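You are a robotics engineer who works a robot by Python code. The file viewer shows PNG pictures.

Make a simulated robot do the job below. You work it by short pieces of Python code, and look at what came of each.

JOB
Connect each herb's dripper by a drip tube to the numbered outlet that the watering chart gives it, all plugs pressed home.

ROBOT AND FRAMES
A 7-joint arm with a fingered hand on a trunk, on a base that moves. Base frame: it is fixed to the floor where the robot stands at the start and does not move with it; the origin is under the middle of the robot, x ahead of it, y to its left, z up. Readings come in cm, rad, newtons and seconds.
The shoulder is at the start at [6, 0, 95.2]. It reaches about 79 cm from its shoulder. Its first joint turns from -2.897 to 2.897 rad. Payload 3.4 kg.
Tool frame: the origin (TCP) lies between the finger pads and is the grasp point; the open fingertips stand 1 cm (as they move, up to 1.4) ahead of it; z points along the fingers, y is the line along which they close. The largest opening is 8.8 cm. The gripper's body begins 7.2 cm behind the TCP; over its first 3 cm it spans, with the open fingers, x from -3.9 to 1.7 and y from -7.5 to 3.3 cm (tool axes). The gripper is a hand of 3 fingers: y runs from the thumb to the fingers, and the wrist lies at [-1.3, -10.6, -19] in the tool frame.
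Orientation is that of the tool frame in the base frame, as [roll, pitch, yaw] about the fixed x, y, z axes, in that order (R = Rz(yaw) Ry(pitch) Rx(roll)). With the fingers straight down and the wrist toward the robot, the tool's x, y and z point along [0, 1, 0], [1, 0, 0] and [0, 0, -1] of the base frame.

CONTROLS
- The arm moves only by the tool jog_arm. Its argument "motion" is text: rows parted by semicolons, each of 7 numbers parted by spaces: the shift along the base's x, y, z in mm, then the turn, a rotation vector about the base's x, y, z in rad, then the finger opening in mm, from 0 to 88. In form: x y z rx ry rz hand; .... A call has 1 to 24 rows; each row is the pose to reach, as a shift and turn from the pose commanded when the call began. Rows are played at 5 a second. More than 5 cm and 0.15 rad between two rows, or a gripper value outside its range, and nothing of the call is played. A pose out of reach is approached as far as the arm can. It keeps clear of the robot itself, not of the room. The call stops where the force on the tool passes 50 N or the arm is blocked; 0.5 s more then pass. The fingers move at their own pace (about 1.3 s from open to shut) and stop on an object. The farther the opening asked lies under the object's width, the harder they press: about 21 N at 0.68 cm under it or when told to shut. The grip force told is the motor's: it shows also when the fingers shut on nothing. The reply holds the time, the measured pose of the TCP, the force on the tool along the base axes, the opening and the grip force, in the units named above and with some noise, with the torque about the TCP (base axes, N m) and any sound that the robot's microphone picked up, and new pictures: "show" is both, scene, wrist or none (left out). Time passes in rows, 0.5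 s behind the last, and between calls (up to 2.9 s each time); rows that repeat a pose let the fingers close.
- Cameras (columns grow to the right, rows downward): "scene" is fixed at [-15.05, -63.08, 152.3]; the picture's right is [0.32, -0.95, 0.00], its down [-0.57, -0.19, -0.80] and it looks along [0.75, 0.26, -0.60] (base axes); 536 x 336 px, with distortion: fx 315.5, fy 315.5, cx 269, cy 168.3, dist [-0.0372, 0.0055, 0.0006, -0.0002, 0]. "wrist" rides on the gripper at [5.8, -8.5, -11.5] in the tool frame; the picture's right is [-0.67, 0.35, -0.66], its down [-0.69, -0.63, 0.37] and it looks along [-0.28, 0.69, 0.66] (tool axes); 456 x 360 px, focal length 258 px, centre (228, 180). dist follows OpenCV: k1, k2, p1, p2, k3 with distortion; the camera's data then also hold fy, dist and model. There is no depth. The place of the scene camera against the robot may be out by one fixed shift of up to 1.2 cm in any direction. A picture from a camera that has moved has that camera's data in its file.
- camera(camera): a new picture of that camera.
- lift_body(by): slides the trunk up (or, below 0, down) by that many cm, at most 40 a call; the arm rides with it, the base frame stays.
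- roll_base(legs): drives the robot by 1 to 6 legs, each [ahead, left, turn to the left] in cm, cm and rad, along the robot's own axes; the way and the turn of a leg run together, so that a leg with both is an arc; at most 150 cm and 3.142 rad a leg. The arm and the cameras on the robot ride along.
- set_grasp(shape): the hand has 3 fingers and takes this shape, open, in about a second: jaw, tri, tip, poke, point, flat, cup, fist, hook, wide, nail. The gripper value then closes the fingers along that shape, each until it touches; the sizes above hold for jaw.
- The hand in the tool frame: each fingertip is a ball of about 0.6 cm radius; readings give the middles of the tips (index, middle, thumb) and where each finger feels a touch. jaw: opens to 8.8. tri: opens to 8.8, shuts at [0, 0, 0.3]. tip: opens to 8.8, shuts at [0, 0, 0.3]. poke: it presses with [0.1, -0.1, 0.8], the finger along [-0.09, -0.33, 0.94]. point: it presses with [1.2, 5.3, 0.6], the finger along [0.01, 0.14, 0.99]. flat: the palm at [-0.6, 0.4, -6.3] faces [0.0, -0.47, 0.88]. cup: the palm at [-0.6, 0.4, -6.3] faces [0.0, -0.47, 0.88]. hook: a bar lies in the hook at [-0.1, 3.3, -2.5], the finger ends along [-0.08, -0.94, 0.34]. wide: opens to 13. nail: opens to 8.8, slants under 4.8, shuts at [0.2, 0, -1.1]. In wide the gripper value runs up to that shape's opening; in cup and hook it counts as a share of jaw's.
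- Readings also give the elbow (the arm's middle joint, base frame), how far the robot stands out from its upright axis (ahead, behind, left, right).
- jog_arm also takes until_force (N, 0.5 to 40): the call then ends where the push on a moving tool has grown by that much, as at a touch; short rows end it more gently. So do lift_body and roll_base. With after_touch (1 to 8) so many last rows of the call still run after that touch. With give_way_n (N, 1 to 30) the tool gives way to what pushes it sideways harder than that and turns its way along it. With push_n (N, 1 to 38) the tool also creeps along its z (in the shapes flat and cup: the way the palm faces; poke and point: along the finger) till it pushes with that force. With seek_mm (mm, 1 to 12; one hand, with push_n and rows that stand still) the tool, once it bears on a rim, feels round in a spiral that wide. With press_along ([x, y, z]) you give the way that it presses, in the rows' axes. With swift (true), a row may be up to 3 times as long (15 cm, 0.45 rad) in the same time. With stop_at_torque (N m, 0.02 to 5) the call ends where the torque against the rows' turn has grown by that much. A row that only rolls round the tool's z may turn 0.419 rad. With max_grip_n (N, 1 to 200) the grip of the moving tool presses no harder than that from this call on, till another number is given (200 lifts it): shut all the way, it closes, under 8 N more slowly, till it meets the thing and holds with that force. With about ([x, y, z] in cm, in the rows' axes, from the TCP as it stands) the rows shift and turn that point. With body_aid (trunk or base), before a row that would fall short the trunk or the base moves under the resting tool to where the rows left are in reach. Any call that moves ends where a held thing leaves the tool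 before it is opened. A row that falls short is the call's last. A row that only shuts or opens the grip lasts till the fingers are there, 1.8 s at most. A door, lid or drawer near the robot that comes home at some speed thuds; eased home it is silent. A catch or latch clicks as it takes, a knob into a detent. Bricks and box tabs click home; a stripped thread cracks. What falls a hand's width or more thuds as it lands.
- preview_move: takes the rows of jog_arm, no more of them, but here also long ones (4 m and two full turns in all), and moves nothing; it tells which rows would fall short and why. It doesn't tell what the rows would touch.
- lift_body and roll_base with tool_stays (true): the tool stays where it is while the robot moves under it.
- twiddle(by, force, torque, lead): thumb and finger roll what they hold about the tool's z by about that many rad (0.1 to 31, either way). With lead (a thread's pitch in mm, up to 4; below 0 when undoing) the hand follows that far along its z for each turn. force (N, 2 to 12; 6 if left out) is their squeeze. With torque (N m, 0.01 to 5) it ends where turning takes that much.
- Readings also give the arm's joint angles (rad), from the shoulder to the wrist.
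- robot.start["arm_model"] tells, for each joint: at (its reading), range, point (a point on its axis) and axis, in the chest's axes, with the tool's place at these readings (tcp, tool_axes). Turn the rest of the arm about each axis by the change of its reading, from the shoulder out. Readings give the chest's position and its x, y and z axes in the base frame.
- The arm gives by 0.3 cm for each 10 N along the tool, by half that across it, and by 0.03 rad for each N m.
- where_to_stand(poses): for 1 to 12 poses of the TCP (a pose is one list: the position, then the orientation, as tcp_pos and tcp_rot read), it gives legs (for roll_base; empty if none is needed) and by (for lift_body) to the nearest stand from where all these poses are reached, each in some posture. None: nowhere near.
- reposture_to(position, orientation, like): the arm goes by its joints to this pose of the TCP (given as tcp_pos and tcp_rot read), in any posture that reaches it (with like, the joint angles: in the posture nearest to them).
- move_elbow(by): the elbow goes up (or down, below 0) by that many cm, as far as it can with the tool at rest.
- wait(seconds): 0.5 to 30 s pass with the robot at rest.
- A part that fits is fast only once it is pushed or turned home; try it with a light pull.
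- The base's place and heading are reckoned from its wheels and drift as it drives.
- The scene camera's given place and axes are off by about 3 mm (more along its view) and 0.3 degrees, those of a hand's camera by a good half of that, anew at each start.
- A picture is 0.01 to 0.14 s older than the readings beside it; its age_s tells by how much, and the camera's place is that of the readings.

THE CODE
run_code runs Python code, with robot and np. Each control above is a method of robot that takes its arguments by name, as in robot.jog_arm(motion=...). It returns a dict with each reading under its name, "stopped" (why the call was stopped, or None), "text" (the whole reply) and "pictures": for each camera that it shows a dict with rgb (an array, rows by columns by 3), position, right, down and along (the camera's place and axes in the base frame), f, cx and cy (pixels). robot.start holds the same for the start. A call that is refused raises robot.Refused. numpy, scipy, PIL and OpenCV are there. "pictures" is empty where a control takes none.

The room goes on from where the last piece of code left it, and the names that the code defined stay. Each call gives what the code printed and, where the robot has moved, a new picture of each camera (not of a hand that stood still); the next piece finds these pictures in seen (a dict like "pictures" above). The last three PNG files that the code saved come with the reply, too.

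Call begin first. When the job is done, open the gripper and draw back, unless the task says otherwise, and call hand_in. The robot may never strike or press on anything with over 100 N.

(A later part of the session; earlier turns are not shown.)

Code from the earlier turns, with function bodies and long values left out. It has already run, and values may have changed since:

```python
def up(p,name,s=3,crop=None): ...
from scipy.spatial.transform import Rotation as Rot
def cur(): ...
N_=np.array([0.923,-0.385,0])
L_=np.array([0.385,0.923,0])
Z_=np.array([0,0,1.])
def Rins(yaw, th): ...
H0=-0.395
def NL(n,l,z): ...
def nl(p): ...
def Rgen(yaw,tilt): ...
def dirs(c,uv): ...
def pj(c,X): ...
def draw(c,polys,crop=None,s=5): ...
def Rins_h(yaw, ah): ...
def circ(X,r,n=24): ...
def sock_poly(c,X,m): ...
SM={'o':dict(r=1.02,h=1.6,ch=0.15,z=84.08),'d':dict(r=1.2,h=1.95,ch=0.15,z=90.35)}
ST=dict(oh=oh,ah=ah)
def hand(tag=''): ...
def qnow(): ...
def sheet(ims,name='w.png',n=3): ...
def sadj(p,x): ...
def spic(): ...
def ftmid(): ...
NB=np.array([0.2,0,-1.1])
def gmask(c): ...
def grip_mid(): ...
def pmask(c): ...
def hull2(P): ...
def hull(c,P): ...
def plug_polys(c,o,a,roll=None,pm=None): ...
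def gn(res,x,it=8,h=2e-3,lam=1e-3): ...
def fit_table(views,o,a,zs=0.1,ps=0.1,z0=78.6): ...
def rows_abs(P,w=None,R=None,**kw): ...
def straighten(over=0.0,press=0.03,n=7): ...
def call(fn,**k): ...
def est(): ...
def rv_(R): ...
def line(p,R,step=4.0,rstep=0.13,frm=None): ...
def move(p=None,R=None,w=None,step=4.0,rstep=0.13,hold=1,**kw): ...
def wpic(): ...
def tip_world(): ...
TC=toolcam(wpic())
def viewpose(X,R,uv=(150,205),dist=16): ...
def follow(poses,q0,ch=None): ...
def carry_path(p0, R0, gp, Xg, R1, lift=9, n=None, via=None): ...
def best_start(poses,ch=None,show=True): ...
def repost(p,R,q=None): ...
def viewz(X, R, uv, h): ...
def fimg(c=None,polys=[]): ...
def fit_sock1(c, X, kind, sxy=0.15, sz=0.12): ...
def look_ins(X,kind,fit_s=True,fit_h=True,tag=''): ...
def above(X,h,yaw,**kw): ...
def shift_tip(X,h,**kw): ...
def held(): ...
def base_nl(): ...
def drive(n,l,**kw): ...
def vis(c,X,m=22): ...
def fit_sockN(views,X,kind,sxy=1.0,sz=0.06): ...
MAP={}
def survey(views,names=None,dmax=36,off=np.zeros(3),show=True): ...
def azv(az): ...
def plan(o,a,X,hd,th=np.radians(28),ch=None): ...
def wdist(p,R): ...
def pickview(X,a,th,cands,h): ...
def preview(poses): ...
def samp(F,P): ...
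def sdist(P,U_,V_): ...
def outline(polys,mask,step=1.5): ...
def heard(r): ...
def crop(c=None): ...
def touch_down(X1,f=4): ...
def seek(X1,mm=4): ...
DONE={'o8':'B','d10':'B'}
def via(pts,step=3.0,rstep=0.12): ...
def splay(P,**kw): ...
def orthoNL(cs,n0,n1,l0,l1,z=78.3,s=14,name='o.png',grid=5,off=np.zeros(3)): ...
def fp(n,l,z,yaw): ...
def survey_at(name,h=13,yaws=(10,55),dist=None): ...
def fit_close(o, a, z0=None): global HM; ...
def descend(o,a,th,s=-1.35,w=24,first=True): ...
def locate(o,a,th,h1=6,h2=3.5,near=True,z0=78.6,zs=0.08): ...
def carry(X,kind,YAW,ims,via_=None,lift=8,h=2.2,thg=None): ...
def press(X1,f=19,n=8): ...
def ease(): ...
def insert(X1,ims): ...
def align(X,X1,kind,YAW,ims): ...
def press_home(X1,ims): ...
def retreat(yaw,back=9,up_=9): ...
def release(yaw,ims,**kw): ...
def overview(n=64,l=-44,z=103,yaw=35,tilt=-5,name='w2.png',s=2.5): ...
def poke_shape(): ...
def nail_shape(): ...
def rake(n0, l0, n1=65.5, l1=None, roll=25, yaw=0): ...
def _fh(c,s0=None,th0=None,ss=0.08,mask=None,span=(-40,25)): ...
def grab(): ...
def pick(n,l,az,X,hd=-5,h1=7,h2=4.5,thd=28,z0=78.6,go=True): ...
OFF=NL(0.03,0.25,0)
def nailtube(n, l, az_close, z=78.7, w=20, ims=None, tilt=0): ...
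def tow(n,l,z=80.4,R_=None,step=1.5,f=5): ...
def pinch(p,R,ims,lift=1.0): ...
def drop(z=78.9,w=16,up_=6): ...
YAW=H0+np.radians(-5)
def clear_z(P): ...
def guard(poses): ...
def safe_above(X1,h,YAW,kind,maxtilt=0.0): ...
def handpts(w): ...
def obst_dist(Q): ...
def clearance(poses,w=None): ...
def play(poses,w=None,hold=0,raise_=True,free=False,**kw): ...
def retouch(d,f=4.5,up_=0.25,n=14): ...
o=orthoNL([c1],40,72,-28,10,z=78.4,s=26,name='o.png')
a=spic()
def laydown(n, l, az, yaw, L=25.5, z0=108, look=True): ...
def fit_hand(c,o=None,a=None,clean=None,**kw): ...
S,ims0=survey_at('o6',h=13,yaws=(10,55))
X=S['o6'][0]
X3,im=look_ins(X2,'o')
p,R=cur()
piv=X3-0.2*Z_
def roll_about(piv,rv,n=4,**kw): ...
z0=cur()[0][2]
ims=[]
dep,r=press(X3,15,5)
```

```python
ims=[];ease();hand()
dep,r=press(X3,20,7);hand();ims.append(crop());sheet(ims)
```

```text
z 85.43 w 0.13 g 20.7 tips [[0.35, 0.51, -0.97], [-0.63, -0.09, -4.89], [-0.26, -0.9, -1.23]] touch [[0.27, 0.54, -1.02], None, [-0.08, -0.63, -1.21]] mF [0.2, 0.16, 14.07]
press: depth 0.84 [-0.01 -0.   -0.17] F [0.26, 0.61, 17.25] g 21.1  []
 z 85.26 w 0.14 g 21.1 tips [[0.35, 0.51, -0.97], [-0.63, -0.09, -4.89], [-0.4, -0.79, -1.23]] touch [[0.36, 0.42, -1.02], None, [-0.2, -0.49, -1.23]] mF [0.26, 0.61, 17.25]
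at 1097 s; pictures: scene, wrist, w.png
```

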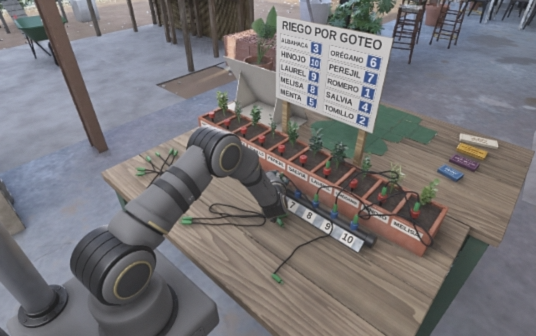

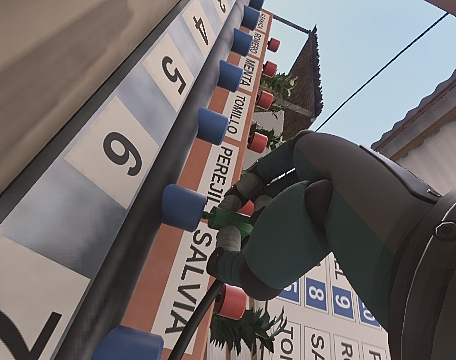

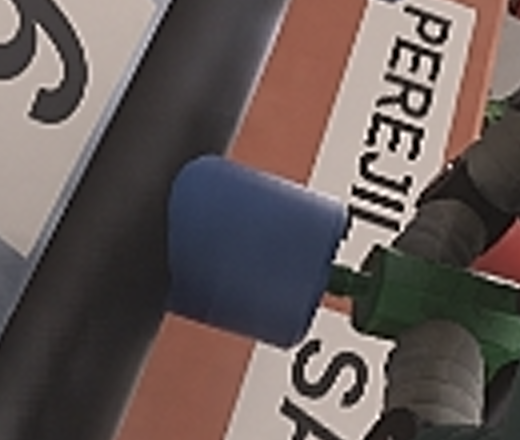

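```python
ims=[]
r=move(hold=5,push_n=2,press_along=[0,0,-1],raise_=False);hand();ims.append(crop())
r=move(w=19,hold=3,free=True,raise_=False);hand();ims.append(crop())
sheet(ims)
```

```text
z 85.59 w 0.13 g 20.5 tips [[0.35, 0.51, -0.97], [-0.63, -0.09, -4.89], [-0.21, -0.94, -1.24]] touch [[0.34, 0.43, -1.06], None, [-0.1, -0.58, -1.14]] mF [0.4, 1.36, 8.33]
 z 85.52 w 1.99 g 0.0 tips [[0.17, 1.71, -1.05], [-0.86, -0.24, -3.96], [0.1, -1.55, -1.11]] touch [None, [-0.97, 0.28, -1.99], None] mF [-1.01, 0.42, 1.15]
at 1100 s; pictures: scene, wrist, w.png
```

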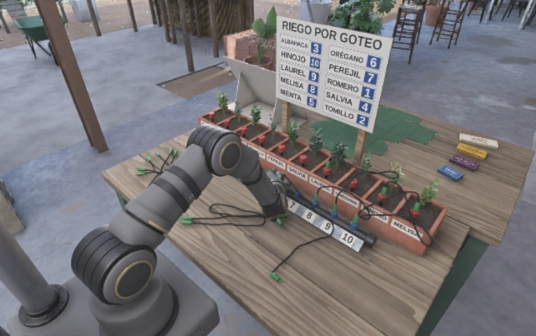

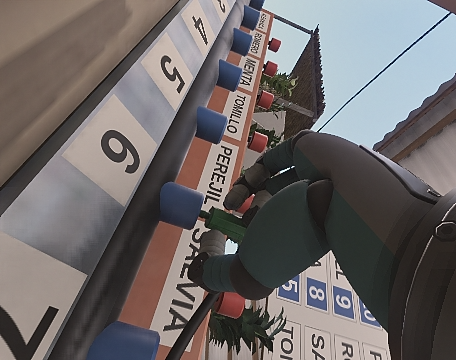

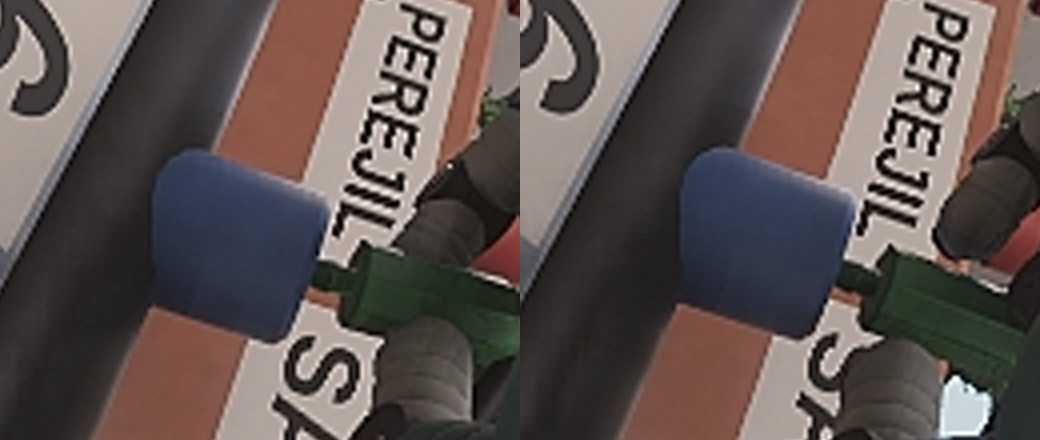

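```python
ims=[]
def regrip(Xs,hgt=2.1,thd=16,yaw=None,w=19,kind='o'):
    R=Rins(YAW if yaw is None else yaw,np.radians(thd));g=np.array([0.2,-0.05,-1.05])
    move(Xs+hgt*Z_-R@g,R,w=w,step=0.4,rstep=0.05,hold=2,free=True);hand('posed')
    c=wpic();Xn,e=fit_sock1(c,Xs,kind);print('dsock',nl(Xn-Xs),e);ims.append(draw(c,sock_poly(c,Xn,SM[kind])+[hull(c,circ(Xn+hgt*Z_,0.1))],(120,145,250,255),4))
    return Xn
X4=regrip((X3+X)/2);sheet(ims);print(nl(cur()[0]+cur()[1]@TC['position']))
```

```text
posed z 85.95 w 1.91 g 0.0 tips [[0.17, 1.71, -1.05], [-0.65, -0.32, -3.92], [0.1, -1.55, -1.11]] touch None mF [-0.12, -0.11, -0.56]
dsock [-0.15  0.19  0.07] 0.026209308218757294
[ 63.23 -20.37  83.69]
at 1102 s; pictures: scene, wrist, w.png
```

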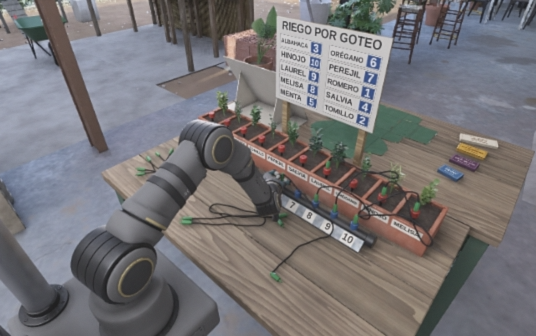

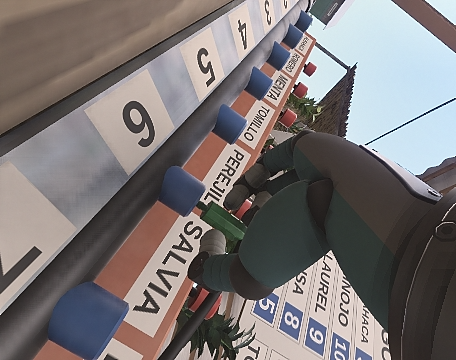

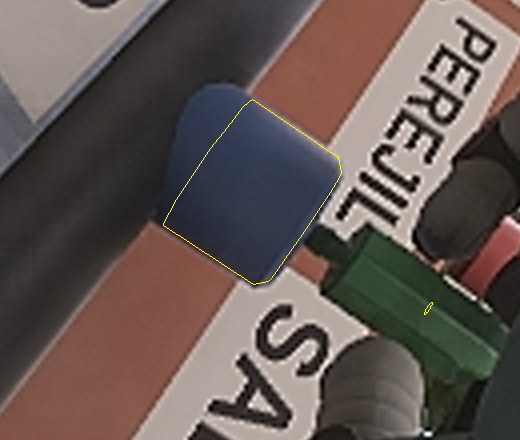

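```python
ims=[]
move(est()[0]+NL(-0.12,0.17,0.1),free=True,hold=1)
r=move(w=0,hold=4,free=True,raise_=False,max_grip_n=200);hand('shut');ims.append(crop())
ease()
dep,r=press(X4,14,5);hand();ims.append(crop());sn=bool(heard(r))
if not sn: ease();dep,r=press(X4,19,6);hand();ims.append(crop())
sheet(ims)
```

```text
shut z 86.07 w 0.54 g 21.4 tips [[0.33, 0.81, -1.09], [-0.64, -0.33, -4.68], [0.1, -1.19, -1.09]] touch [[0.0, 0.55, -0.64], None, [-0.06, -0.8, -0.6]] mF [-0.72, 0.37, 0.28]
press: depth 0.43 [ 0.09  0.14 -0.31] F [-0.92, 0.52, 8.98] g 20.8  []
 z 85.76 w 0.48 g 20.8 tips [[0.21, 0.91, -0.95], [-0.69, -0.15, -4.86], [-0.03, -1.09, -1.04]] touch [[-0.11, 0.46, -0.67], None, [-0.23, -0.74, -0.73]] mF [-0.92, 0.52, 8.98]
press: depth 0.92 [-0.08  0.12 -0.32] F [-1.69, 0.14, 13.79] g 20.2  []
 z 85.27 w 0.47 g 20.2 tips [[0.32, 0.74, -1.01], [-0.69, -0.15, -4.86], [-0.25, -1.08, -1.34]] touch [[0.06, 0.5, -0.84], None, [-0.32, -0.58, -0.92]] mF [-1.69, 0.14, 13.79]
at 1108 s; pictures: scene, wrist, w.png
```

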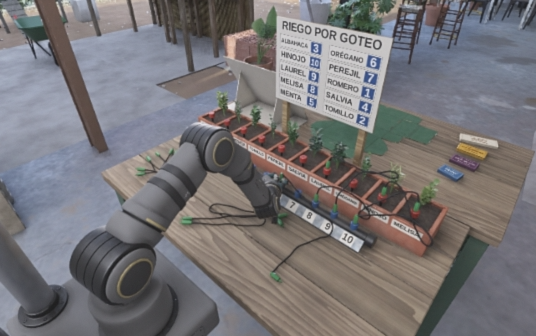

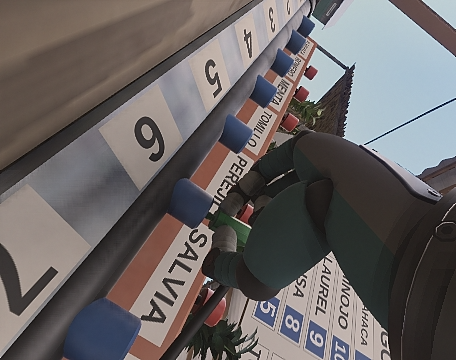

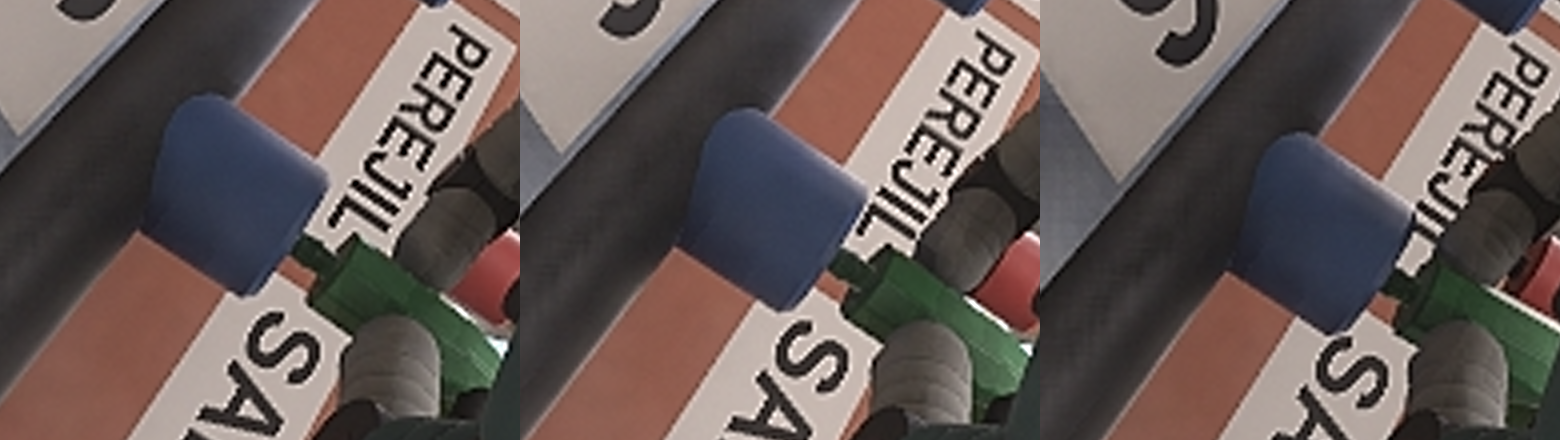

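```python
ims=[]
r=move(hold=5,push_n=2,press_along=[0,0,-1],raise_=False)
r=move(w=17,hold=2,free=True,raise_=False)
X5=regrip(X4+NL(0.42,0.03,0),hgt=1.9,thd=14,w=17)
r=move(w=0,hold=4,free=True,raise_=False,max_grip_n=200);hand('shut');ims.append(crop())
sheet(ims)
```

```text
posed z 85.89 w 1.86 g 0.0 tips [[0.23, 1.44, -0.95], [-0.8, -0.36, -4.04], [0.28, -1.59, -1.08]] touch None mF [-0.26, 0.3, 0.11]
dsock [-0.06  0.01 -0.04] 0.020270619508339104
shut z 85.89 w 0.64 g 21.0 tips [[0.38, 0.65, -1.07], [-0.66, -0.26, -4.84], [0.21, -1.11, -1.19]] touch [[0.31, 0.44, -1.11], None, [0.14, -0.72, -1.19]] mF [-0.07, -0.15, -0.04]
at 1113 s; pictures: scene, wrist, w.png
```

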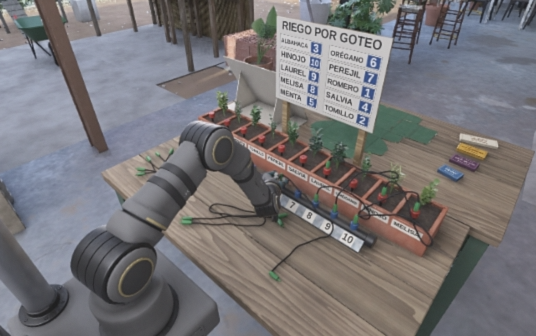

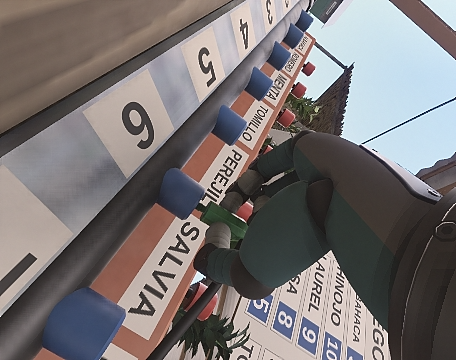

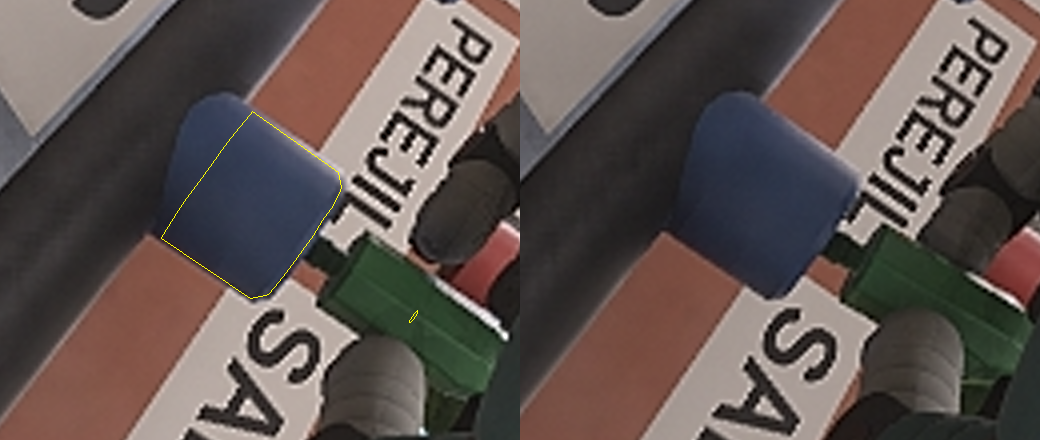

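```python
ims=[];print(nl(X5-X),nl(cur()[0]+cur()[1]@grip_mid()[0]-X))
dep,r=press(X4,17,6);hand();ims.append(crop());sn=bool(heard(r))
if not sn: ease();dep,r=press(X4,21,6);hand();ims.append(crop())
sheet(ims)
```

```text
[0.25 0.15 0.03] [-0.02 -0.13  1.81]
press: depth 0.68 [ 0.09  0.17 -0.36] F [-0.29, 0.44, 11.92] g 21.0  []
 z 85.53 w 0.65 g 21.0 tips [[0.31, 0.66, -1.03], [-0.73, -0.16, -4.92], [-0.1, -1.11, -1.27]] touch [[0.22, 0.36, -1.14], None, [0.03, -0.67, -1.34]] mF [-0.29, 0.44, 11.92]
press: depth 0.83 [-0.06  0.1  -0.15] F [-0.54, 0.82, 18.11] g 20.6  []
 z 85.38 w 0.64 g 20.6 tips [[0.31, 0.66, -1.03], [-0.73, -0.16, -4.92], [-0.17, -1.08, -1.28]] touch [[0.28, 0.53, -1.08], None, [-0.13, -0.69, -1.29]] mF [-0.54, 0.82, 18.11]
at 1117 s; pictures: scene, wrist, w.png
```

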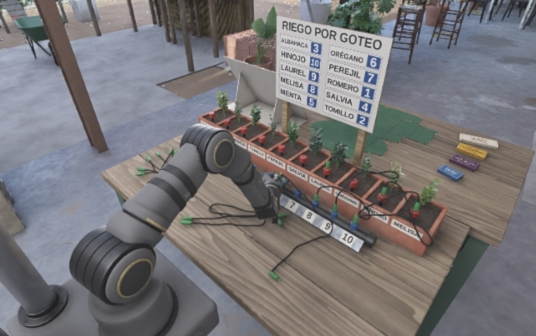

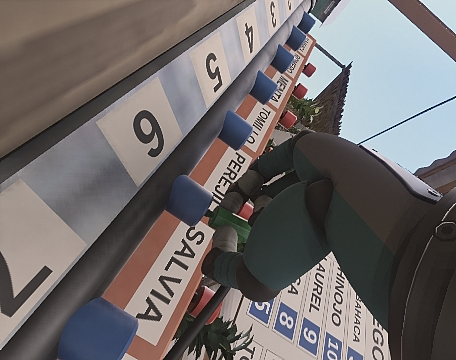

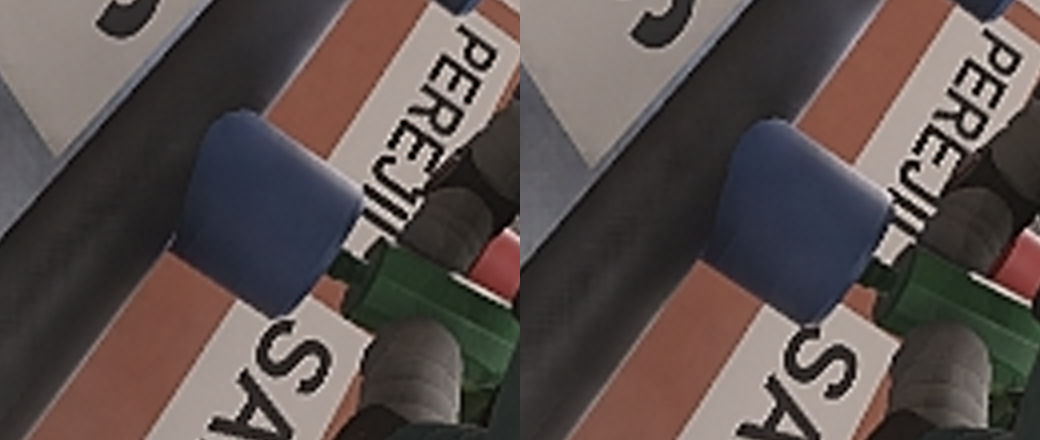

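```python
ims=[];p,R=cur();piv=p+R@grip_mid()[0]-1.6*Z_;z0=p[2]
r=roll_about(piv,0.13*N_,n=6,push_n=20,press_along=[0,0,-1]);hand();print(nl(cur()[0]-p),heard(r));ims.append(crop());sheet(ims)
```

```text
z 84.97 w 0.61 g 20.8 tips [[0.31, 0.66, -1.03], [-0.73, -0.16, -4.92], [-0.24, -1.02, -1.38]] touch [[0.27, 0.49, -1.05], None, [-0.13, -0.62, -1.24]] mF [0.37, 1.4, 13.24]
[ 0.09 -0.33 -0.41] ['heard: snap']
at 1119 s; pictures: scene, wrist, w.png
```

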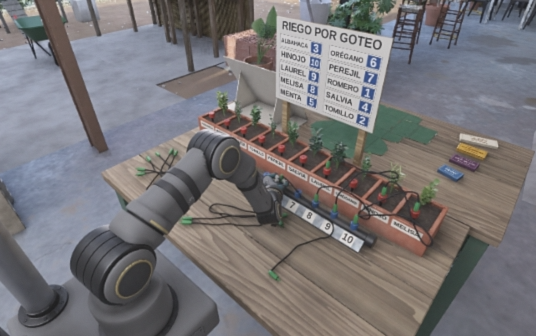

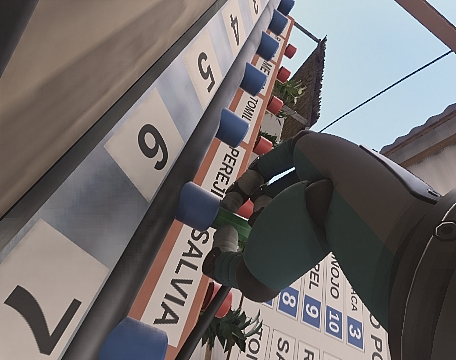

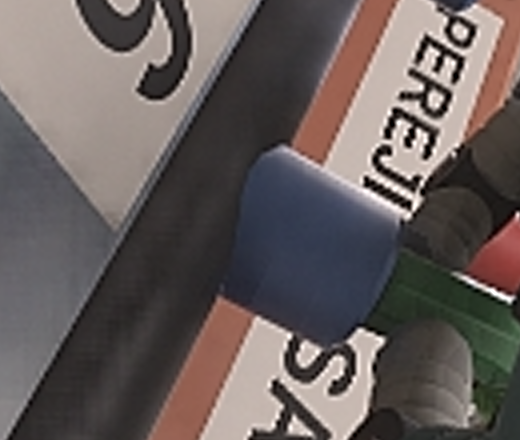

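```python
dep,r=press(X4,17,3);ims=[crop()]
release(YAW,ims);DONE['o6']='M1';c=overview(52,-34,102);sheet(ims)
up(spic(),'s.png',5,(250,140,450,300))
```

```text
press: depth 1.32 [-0.01 -0.01 -0.03] F [0.46, 1.04, 15.48] g 21.1  []
open 2.29 [None, [-1.04, 0.34, -2.03], None] [-1.15, 0.49, 3.48] []
retreat F [-0.25, 0.12, 0.39] []
[ 66.51 -19.98  78.65] az -152 299 len 6.2
[ 49.27 -31.01  78.65] az -95 430 len 4.1
at 1131 s; pictures: scene, wrist, w2.png, w.png, s.png
```

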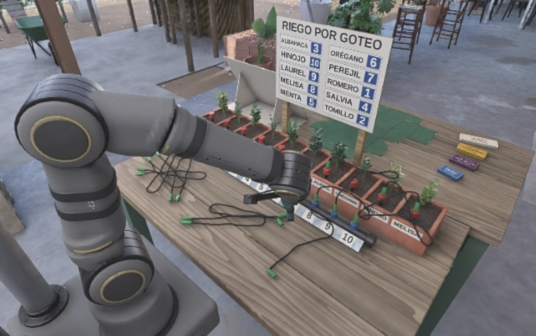

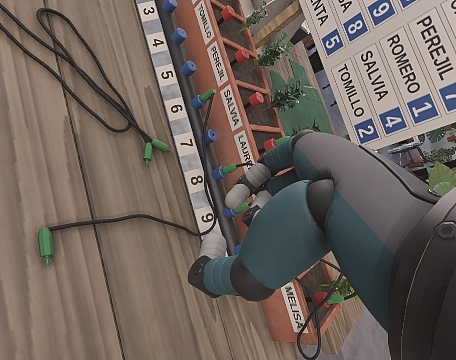

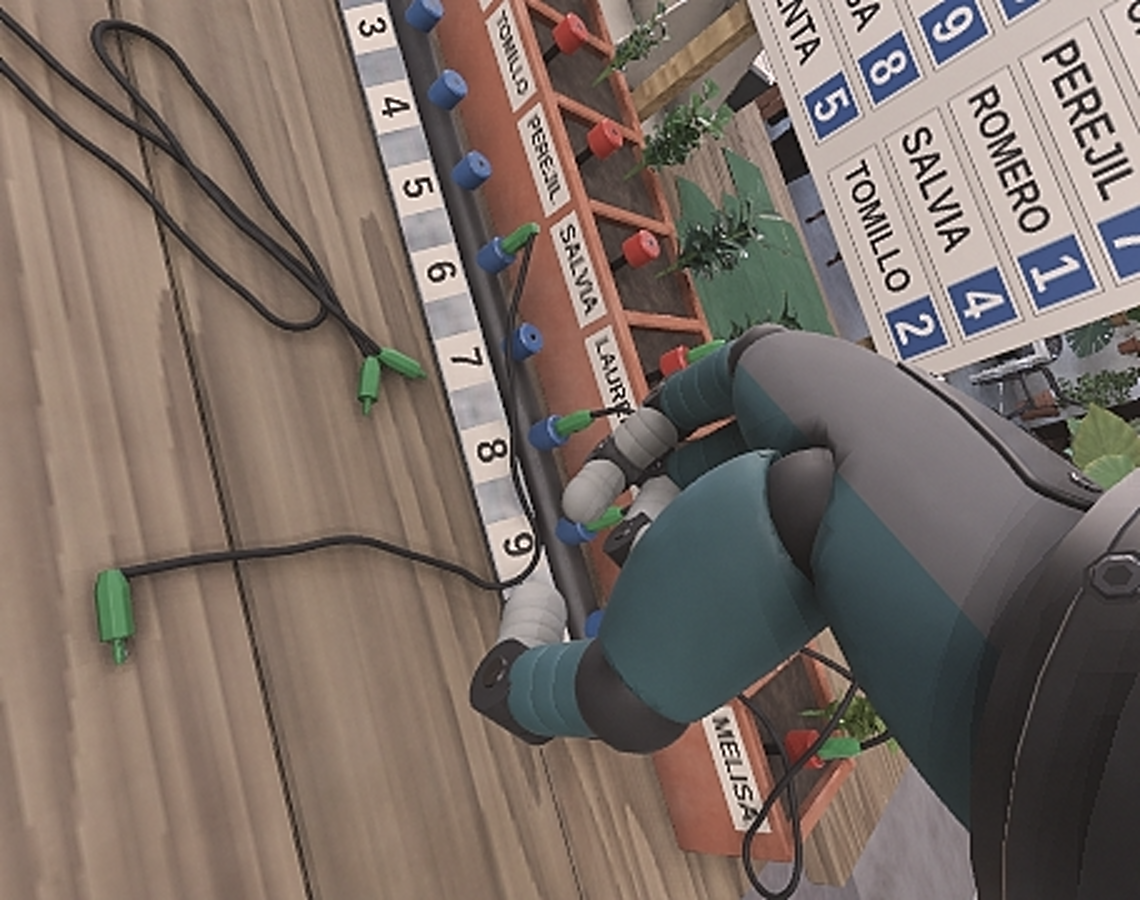

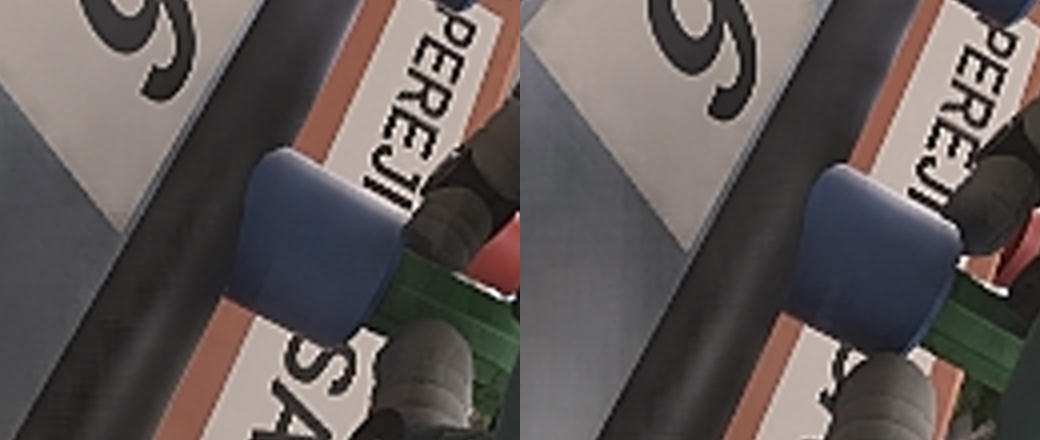

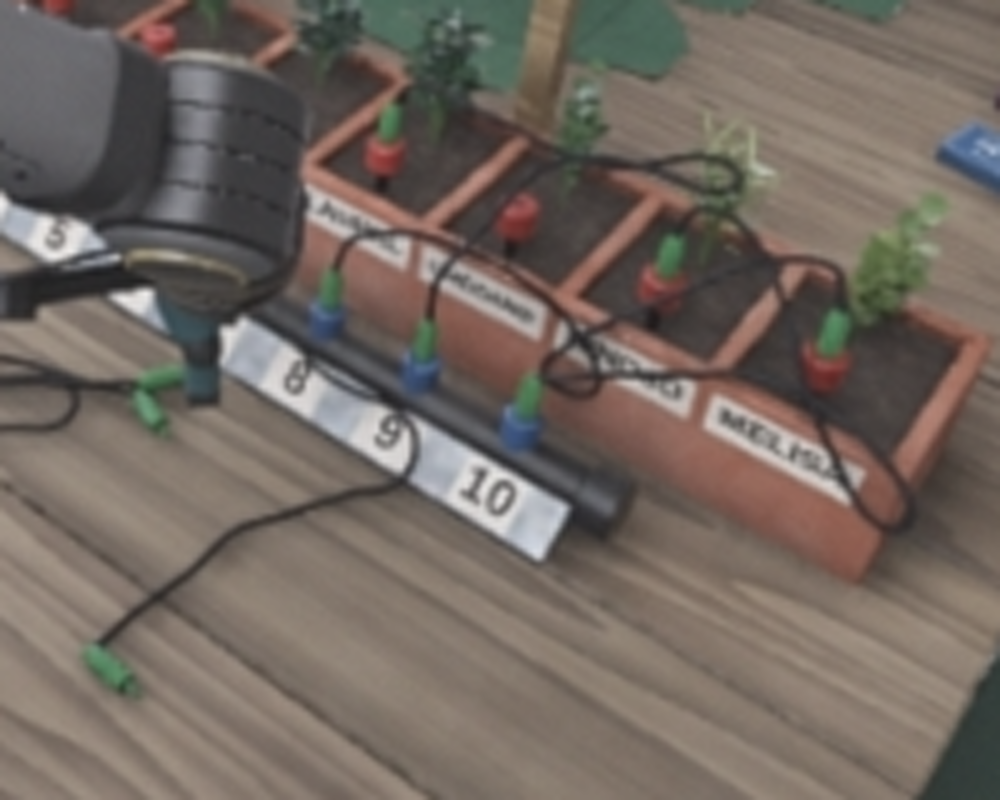

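```python
def survey_at(name,h=13,yaws=(10,55),dist=None):
    X=MAP[name]+OFF;vs=[]
    for yw in yaws:
        R=Rgen(yw,-15);splay(via([(viewz(X,R,(150,190),h),R)]),w=24,hold=1);vs.append(wpic())
    S=survey(vs,off=OFF);ST['vs']=vs
    ims=[]
    for c in vs:
        u=pj(c,S[name][0])[0].astype(int);ims.append(draw(c,sock_poly(c,S[name][0],SM[name[0]])+[hull(c,circ(S[name][0],0.3))],(u[0]-55,u[1]-55,u[0]+55,u[1]+55),4))
    return S,ims
S,ims0=survey_at('d8',h=16,yaws=(5,55)); X=S['d8'][0]
sheet([draw(c,[],None,2) for c in ST['vs']])
a=azv(-95);o=NL(49.3,-31,78.6)+1.2*a
for hd in (-5,-25): print(hd,plan(o,a,X,hd))
print(qnow())
```

```text
Traceback (most recent call last):
  File "code161", line 10, in <module>
    S,ims0=survey_at('d8',h=16,yaws=(5,55)); X=S['d8'][0]
           ~~~~~~~~~^^^^^^^^^^^^^^^^^^^^^^^
  File "code161", line 4, in survey_at
    R=Rgen(yw,-15);splay(via([(viewz(X,R,(150,190),h),R)]),w=24,hold=1);vs.append(wpic())
                   ~~~~~^^^^^^^^^^^^^^^^^^^^^^^^^^^^^^^^^^^^^^^^^^^^^^^
  File "code81", line 4, in splay
    if 'every row' not in t: raise Halt(t)
                             ^^^^^^^^^^^^^
Halt: would fall short: row 8 (row 8: the arm is stretched; short by 0.8 cm and 0.087 rad; no clear posture reaches the last pose from here; it does with the base 10.0 cm ahead and 0.0 to the left; it does with the tool turned by [-0.122, -0.506, 0.087] rad about the base axes; with body_aid the robot looks for a place from which the rows are in reach)
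at 1134 s; pictures: scene, wrist
```

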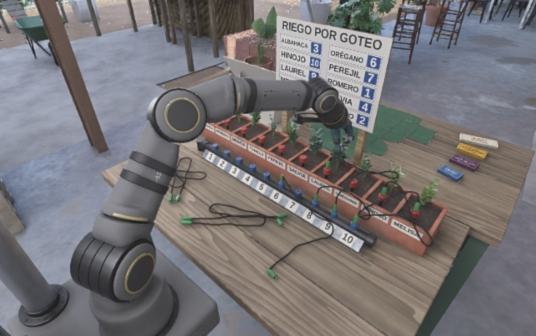

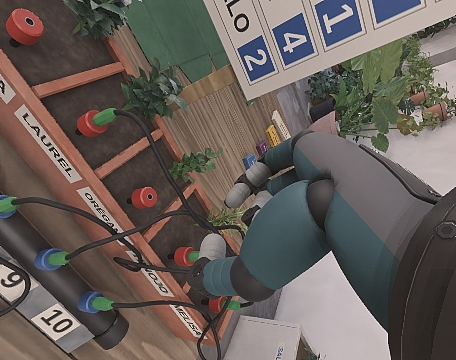

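```python
v1=wpic();vs=[v1]
for (n,l,z,yw,tl) in [(78,-34,105,40,-10),(76,-30,103,-25,0)]:
    splay(via([(NL(n,l,z),Rgen(yw,tl))]),hold=1);vs.append(wpic())
S=survey(vs,off=OFF);X=S['d8'][0]
sheet([draw(c,[],None,2) for c in vs],n=2)
a=azv(-95);o=NL(49.3,-31,78.6)+1.2*a
for hd in (-5,-25): print(hd,plan(o,a,X,hd))
print(qnow())
```

```text
o7 1 [ 75.43 -19.43  84.1 ] d [-0.33  0.22 -0.  ] e 0.062 r 1.06
d7 3 [ 85.02 -24.01  90.35] d [-0.29 -0.01  0.  ] e 0.050 r 1.20
o8 2 [ 75.42 -26.44  84.1 ] d [-0.22  0.22 -0.  ] e 0.268 r 1.06
d8 3 [ 84.85 -33.77  90.35] d [-0.29  0.11  0.  ] e 0.038 r 1.20
o9 3 [ 75.28 -33.65  84.1 ] d [-0.25  0.03  0.  ] e 0.206 r 1.06
d9 1 [ 84.58 -43.58  90.35] d [-0.4   0.18 -0.  ] e 0.030 r 1.20
o10 2 [ 75.1  -40.77  84.1 ] d [-0.3  -0.08  0.  ] e 0.123 r 1.06
-5 (np.float64(0.20814103981670343), array([-0.8 ,  1.36, -1.03,  1.62, -2.5 , -1.45, -0.2 ]), (np.float64(0.33), np.float64(0.22), array([ 0.11,  1.34, -0.59,  0.87, -1.06, -1.1 , -0.13])))
-25 (np.float64(0.23290991501331826), array([ 0.54,  1.14,  0.74,  1.62, -0.88,  1.59, -2.28]), (np.float64(0.34), np.float64(0.33), array([ 0.86,  1.44,  1.09,  1.22, -1.02, -0.07, -1.55])))
[-0.62  0.99 -1.26  1.29 -2.13 -0.84  3.01]
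at 1138 s; pictures: scene, wrist, w.png
```

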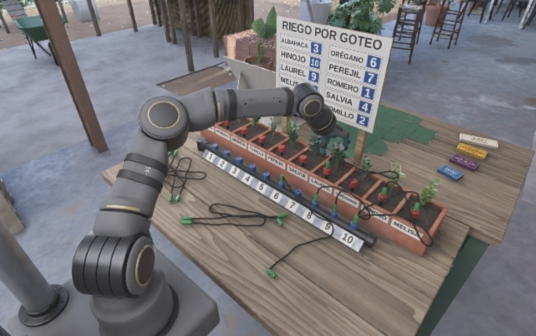

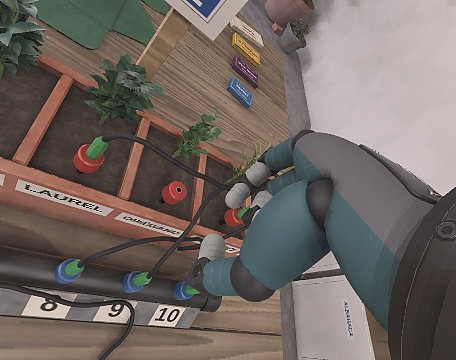

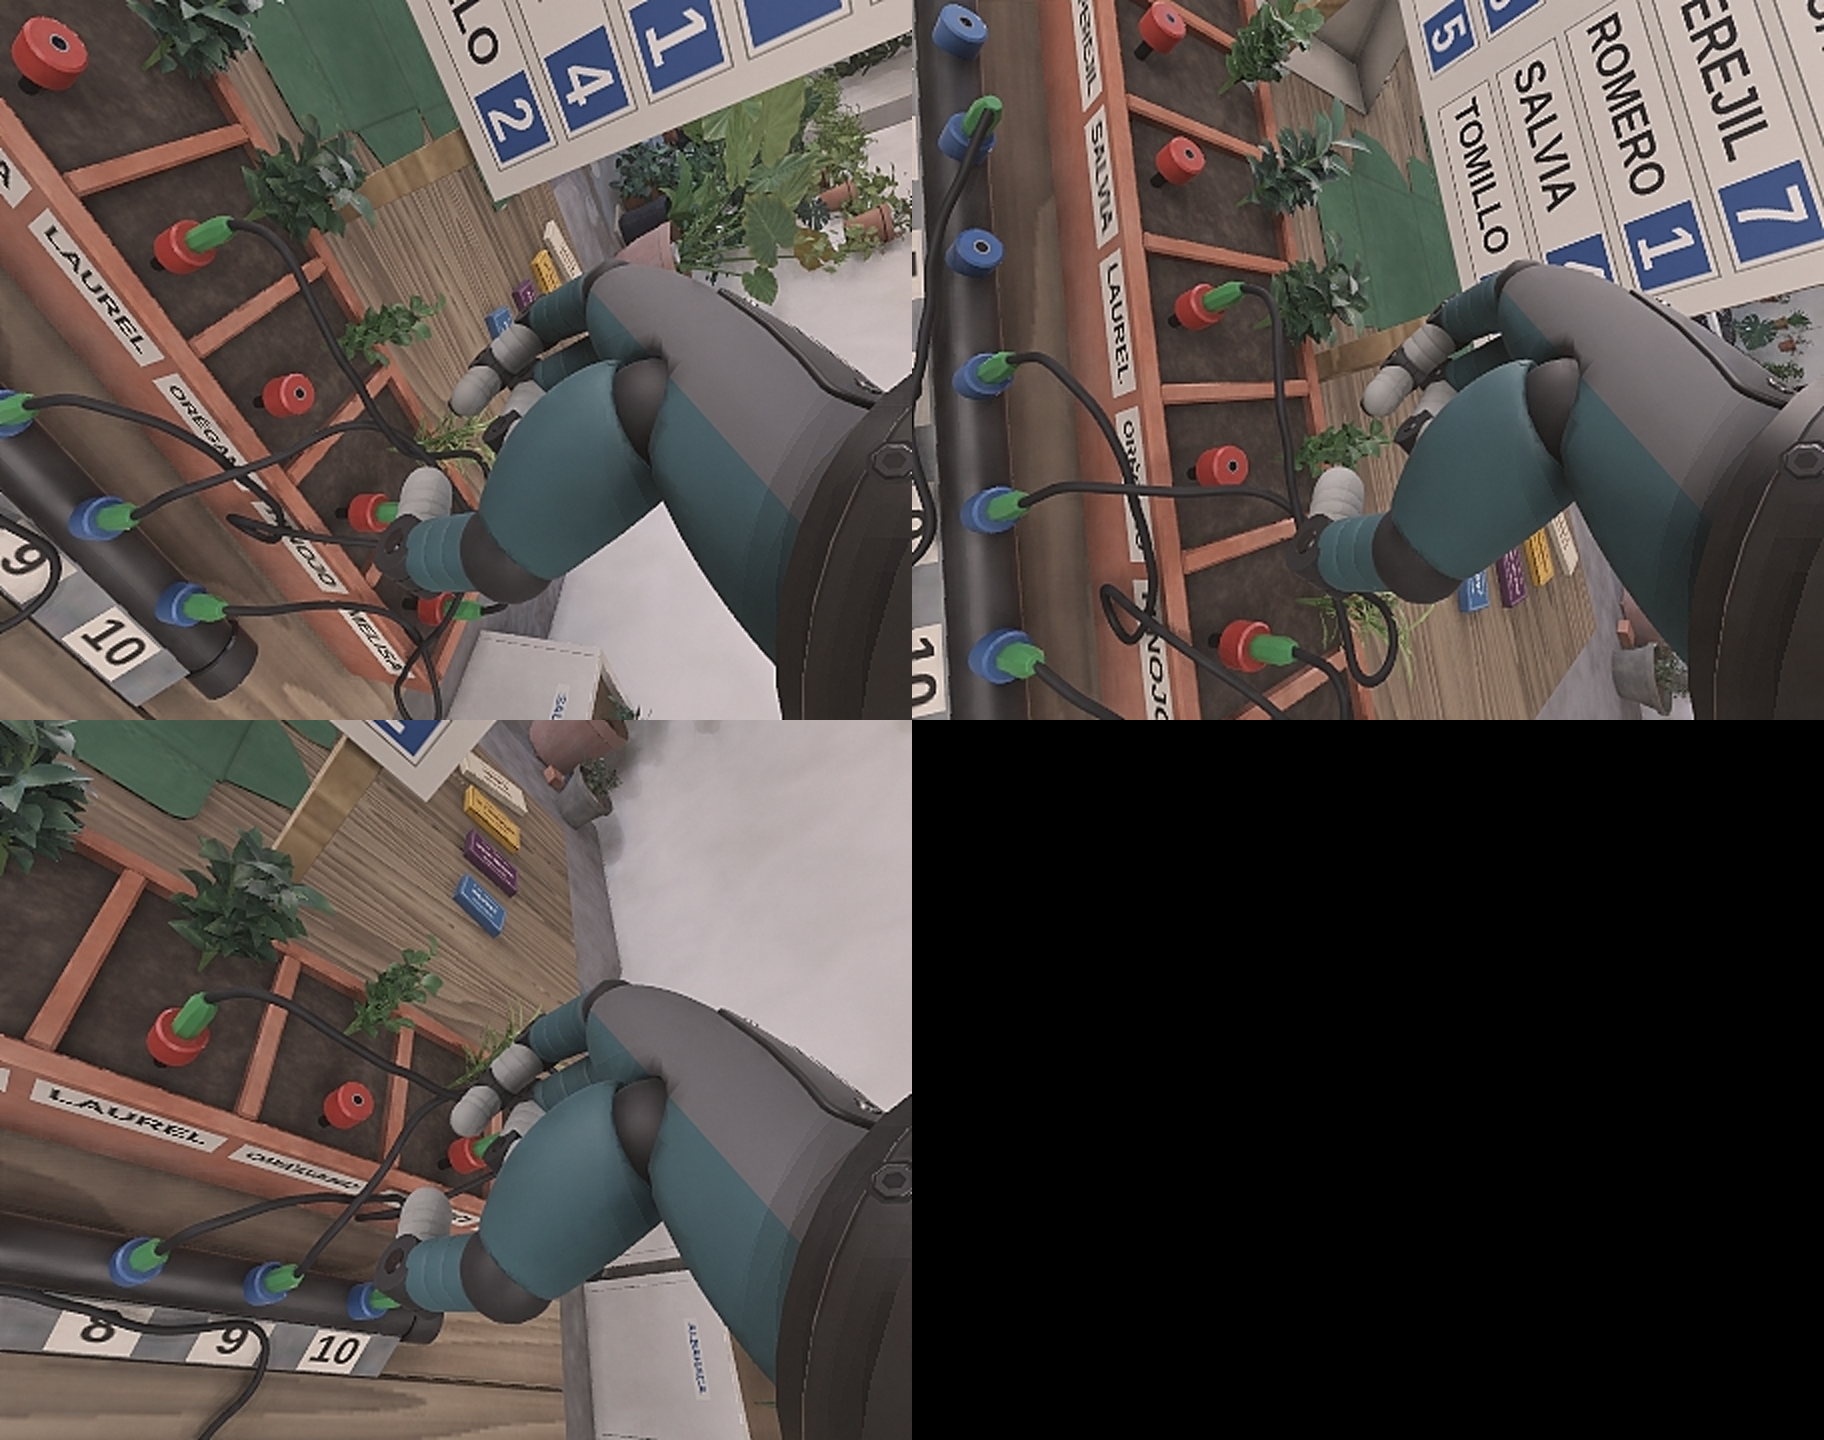

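```python
def tricurve(c1,u1,c2,u2):
    u1=np.array(u1,float);u2=np.array(u2,float)
    t=np.linspace(0,len(u2)-1,300);U2=np.c_[np.interp(t,range(len(u2)),u2[:,0]),np.interp(t,range(len(u2)),u2[:,1])];D2=dirs(c2,U2);D2/=np.linalg.norm(D2,axis=1)[:,None];out=[]
    for d in dirs(c1,u1):
        d=d/np.linalg.norm(d);b=c2['position']-c1['position'];nn=np.cross(d,D2);e=np.abs(nn@b)/np.linalg.norm(nn,axis=1);j=e.argmin()
        s=np.linalg.lstsq(np.c_[d,-D2[j]],b,rcond=None)[0];out.append(np.r_[nl(c1['position']+s[0]*d),e[j]])
    return np.array(out)
print(tricurve(vs[1],np.array([(118,502),(150,490),(220,490),(300,492),(350,493),(375,502)])/2,vs[2],np.array([(303,550),(335,515),(375,470),(395,430),(415,398),(445,378),(480,370)])/2))
print(tricurve(vs[1],np.array([(330,290),(362,310),(368,400),(380,480),(385,520)])/2,vs[0],np.array([(232,228),(270,240),(300,280),(345,370),(385,425),(420,450)])/2))
print(tricurve(vs[1],np.array([(100,358),(140,370),(195,430),(225,500),(240,580)])/2,vs[0],np.array([(30,403),(80,402),(150,425),(220,465),(270,505),(280,530)])/2))
```

```text
[[ 75.44 -33.59  87.56   0.25]
 [ 76.09 -33.34  89.55   0.01]
 [ 78.06 -33.94  91.97   0.01]
 [ 81.08 -34.78  93.55   0.02]
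 [ 82.93 -35.32  94.9    0.01]
 [ 83.68 -35.98  95.74   0.01]]
[[ 84.5  -24.43  94.     0.03]
 [ 75.66 -29.78 105.68   0.  ]
 [ 80.32 -31.51 100.18   0.  ]
 [ 83.77 -34.98  96.26   0.  ]
 [ 87.24 -37.57  92.26   0.  ]]
[[ 75.25 -26.7   87.63   0.1 ]
 [ 76.28 -27.71  89.38   0.  ]
 [ 77.03 -31.15  92.5    0.01]
 [ 77.72 -34.38  92.99   0.  ]
 [ 81.01 -38.99  86.97   0.14]]
at 1138 s; pictures: none, as the robot has not moved
```

```python
YAW=H0+np.radians(-30);th=np.radians(28)
R1=Rins(YAW,np.radians(22));print(clearance([(X+2.6*Z_-R1@NB,R1),(X+1.3*Z_-R1@NB,R1),(X+NL(-4.5,3.5,3.6)-R1@NB,R1)],6),nl(X+1.3*Z_-R1@NB+R1@TC['position']))
for az in (-95,-140,180,150,120):
    a=azv(az);o=NL(50,-32,78.6)+1.2*a
    for hd in (-15,-30): print(az,hd,plan(o,a,X,hd))
```

```text
[(np.float64(1.8226909895817216), 0), (np.float64(0.5226909895817243), 0), (np.float64(5.141438935401072), 1)] [ 70.11 -35.34  90.51]
-95 -15 (np.float64(0.21608658143483594), array([-0.75,  1.37, -1.03,  1.58, -2.52, -1.45, -0.2 ]), (np.float64(0.34), np.float64(0.26), array([-0.03,  1.27, -0.66,  1.09, -0.86, -0.99, -0.2 ])))
-95 -30 (np.float64(0.1936812819393613), array([-0.75,  1.37, -1.03,  1.58, -2.52, -1.45, -0.2 ]), (np.float64(0.32), np.float64(0.35), array([-0.24,  1.25, -0.78,  1.26, -0.56, -0.79, -0.23])))
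-140 -15 (np.float64(0.20841656063827216), array([-0.22,  1.21, -0.65,  1.35, -2.55, -1.63,  0.46]), (np.float64(0.3), np.float64(0.29), array([ 0.1 ,  1.19, -0.4 ,  1.09, -1.04, -0.89, -0.29])))
-140 -30 (np.float64(0.2979844707677085), array([ 0.53,  1.14,  0.46,  1.35, -0.29,  1.53, -2.11]), (np.float64(0.39), np.float64(0.29), array([ 0.83,  1.39,  1.04,  1.26, -0.29, -0.17, -2.17])))
180 -15 (np.float64(0.29895764140774184), array([-0.01,  1.15, -0.61,  1.45, -2.25, -1.59,  0.81]), (np.float64(0.37), np.float64(0.29), array([ 0.16,  1.17, -0.29,  1.09, -1.11, -0.85, -0.32])))
180 -30 (np.float64(0.4065492366085637), array([ 0.8 ,  1.11,  0.52,  1.45, -0.03,  1.33, -1.77]), (np.float64(0.61), np.float64(0.23), array([ 0.83,  1.39,  1.04,  1.26, -0.29, -0.17, -2.17])))
150 -15 (np.float64(0.45906408340858357), array([ 0.34,  0.94, -0.27,  1.68, -2.24, -1.28,  1.1 ]), (np.float64(0.61), np.float64(0.32), array([ 0.32,  1.15, -0.01,  1.09, -1.3 , -0.73, -0.38])))
150 -30 (np.float64(0.4548157789409097), array([ 0.34,  0.94, -0.27,  1.68, -2.24, -1.28,  1.1 ]), (np.float64(0.61), np.float64(0.45), array([ 0.08,  1.08, -0.25,  1.26, -0.74, -0.62, -0.57])))
120 -15 (np.float64(0.45330357923415865), array([ 0.32,  0.83, -0.38,  1.98, -1.83, -1.12,  1.11]), (np.float64(0.59), np.float64(0.26), array([ 0.19,  1.17, -0.23,  1.09, -1.15, -0.82, -0.33])))
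120 -30 (np.float64(0.46545870017348523), array([ 0.32,  0.83, -0.38,  1.98, -1.83, -1.12,  1.11]), (np.float64(0.58), np.float64(0.32), array([-0.06,  1.13, -0.47,  1.26, -0.67, -0.69, -0.43])))
at 1138 s; pictures: none, as the robot has not moved
```

```python
splay(via([(NL(62,-32,103),Rgen(40,0)),(NL(52,-31,98),Rgen(110,0))]),w=24);print(qnow())
ims=pick(49.3,-31,-95,X,hd=-30);print(qnow())
sheet(ims)
```

```text
[-0.18  0.58 -0.75  1.69 -2.39 -1.62  0.44]
plan 0.21130437828448118 [-0.8   1.36 -1.03  1.62 -2.5  -1.45 -0.2 ] (np.float64(0.34), np.float64(0.35), array([-0.24,  1.25, -0.78,  1.26, -0.56, -0.79, -0.23]))
now [-0.18  0.58 -0.75  1.69 -2.39 -1.62  0.44]
plug [ 48.86 -32.2   78.56] az -96 pitch -0.08 e 0.026
close fit d [0.13 0.23 0.  ] e 0.014
down: tips z 78.62 touch [[-0.12, 1.46, -0.49], None, [-0.31, -1.88, -0.47]] F [0.1, 0.4, 1.0] True
every row is in reach
[-0.73  1.42 -0.94  1.55 -2.48 -1.4  -0.13]
at 1153 s; pictures: scene, wrist, w.png
```

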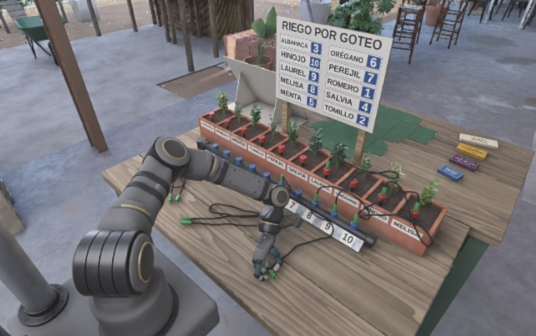

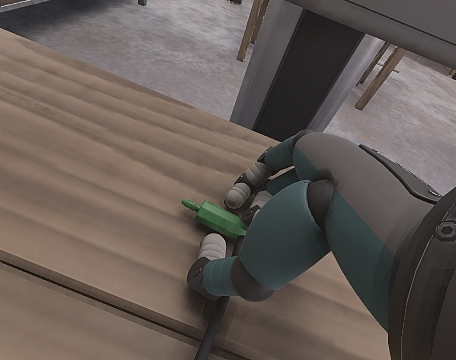

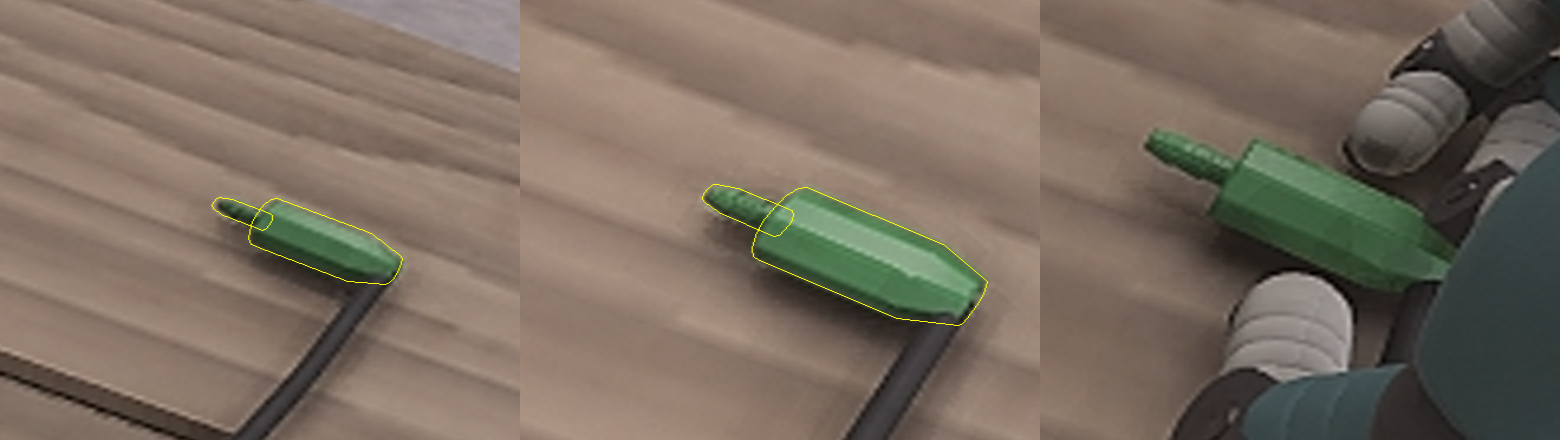

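```python
ims=[]
try:
    ims.append(grab())
    ah=ST['ah'];R1=Rins_h(YAW,ah);gp=ST['oh']+1.2*ah
    P=carry_path(*est(),gp,X+NL(-4.0,3.2,1.8),R1,lift=14,via=NL(-3,3,0))
    print(min(clearance(P,6)));splay(P,hold=1)
    X1,im=look_ins(X,'d');ims.append(im);hand()
finally: sheet(ims)
up(spic(),'s.png',5,(250,120,450,280))
```

```text
shut w 0.75 g 5.0 [[0.26, 0.51, -1.0], None, [0.06, -0.93, -1.03]]
lift th 32.4 ay -0.01 e 0.192 off 0.01 s -1.40 w 0.53 g 13.5 tip px [178.91 202.33]
(np.float64(4.987213934309557), 1)
 t1163 th 24.7 ay -0.11 e 0.342 s -1.35| dsock [0.11 0.08 0.15] 0.07 | tip-sock [-4.64  3.12  1.54] tilt [-0.16 -0.02] w 0.56 g 12.6
 z 94.26 w 0.56 g 12.6 tips [[0.61, 0.64, -1.01], [-0.64, -0.18, -4.87], [0.17, -1.16, -1.18]] touch [[0.5, 0.42, -1.07], None, [0.28, -0.8, -1.03]] mF None
at 1163 s; pictures: scene, wrist, w.png, s.png
```

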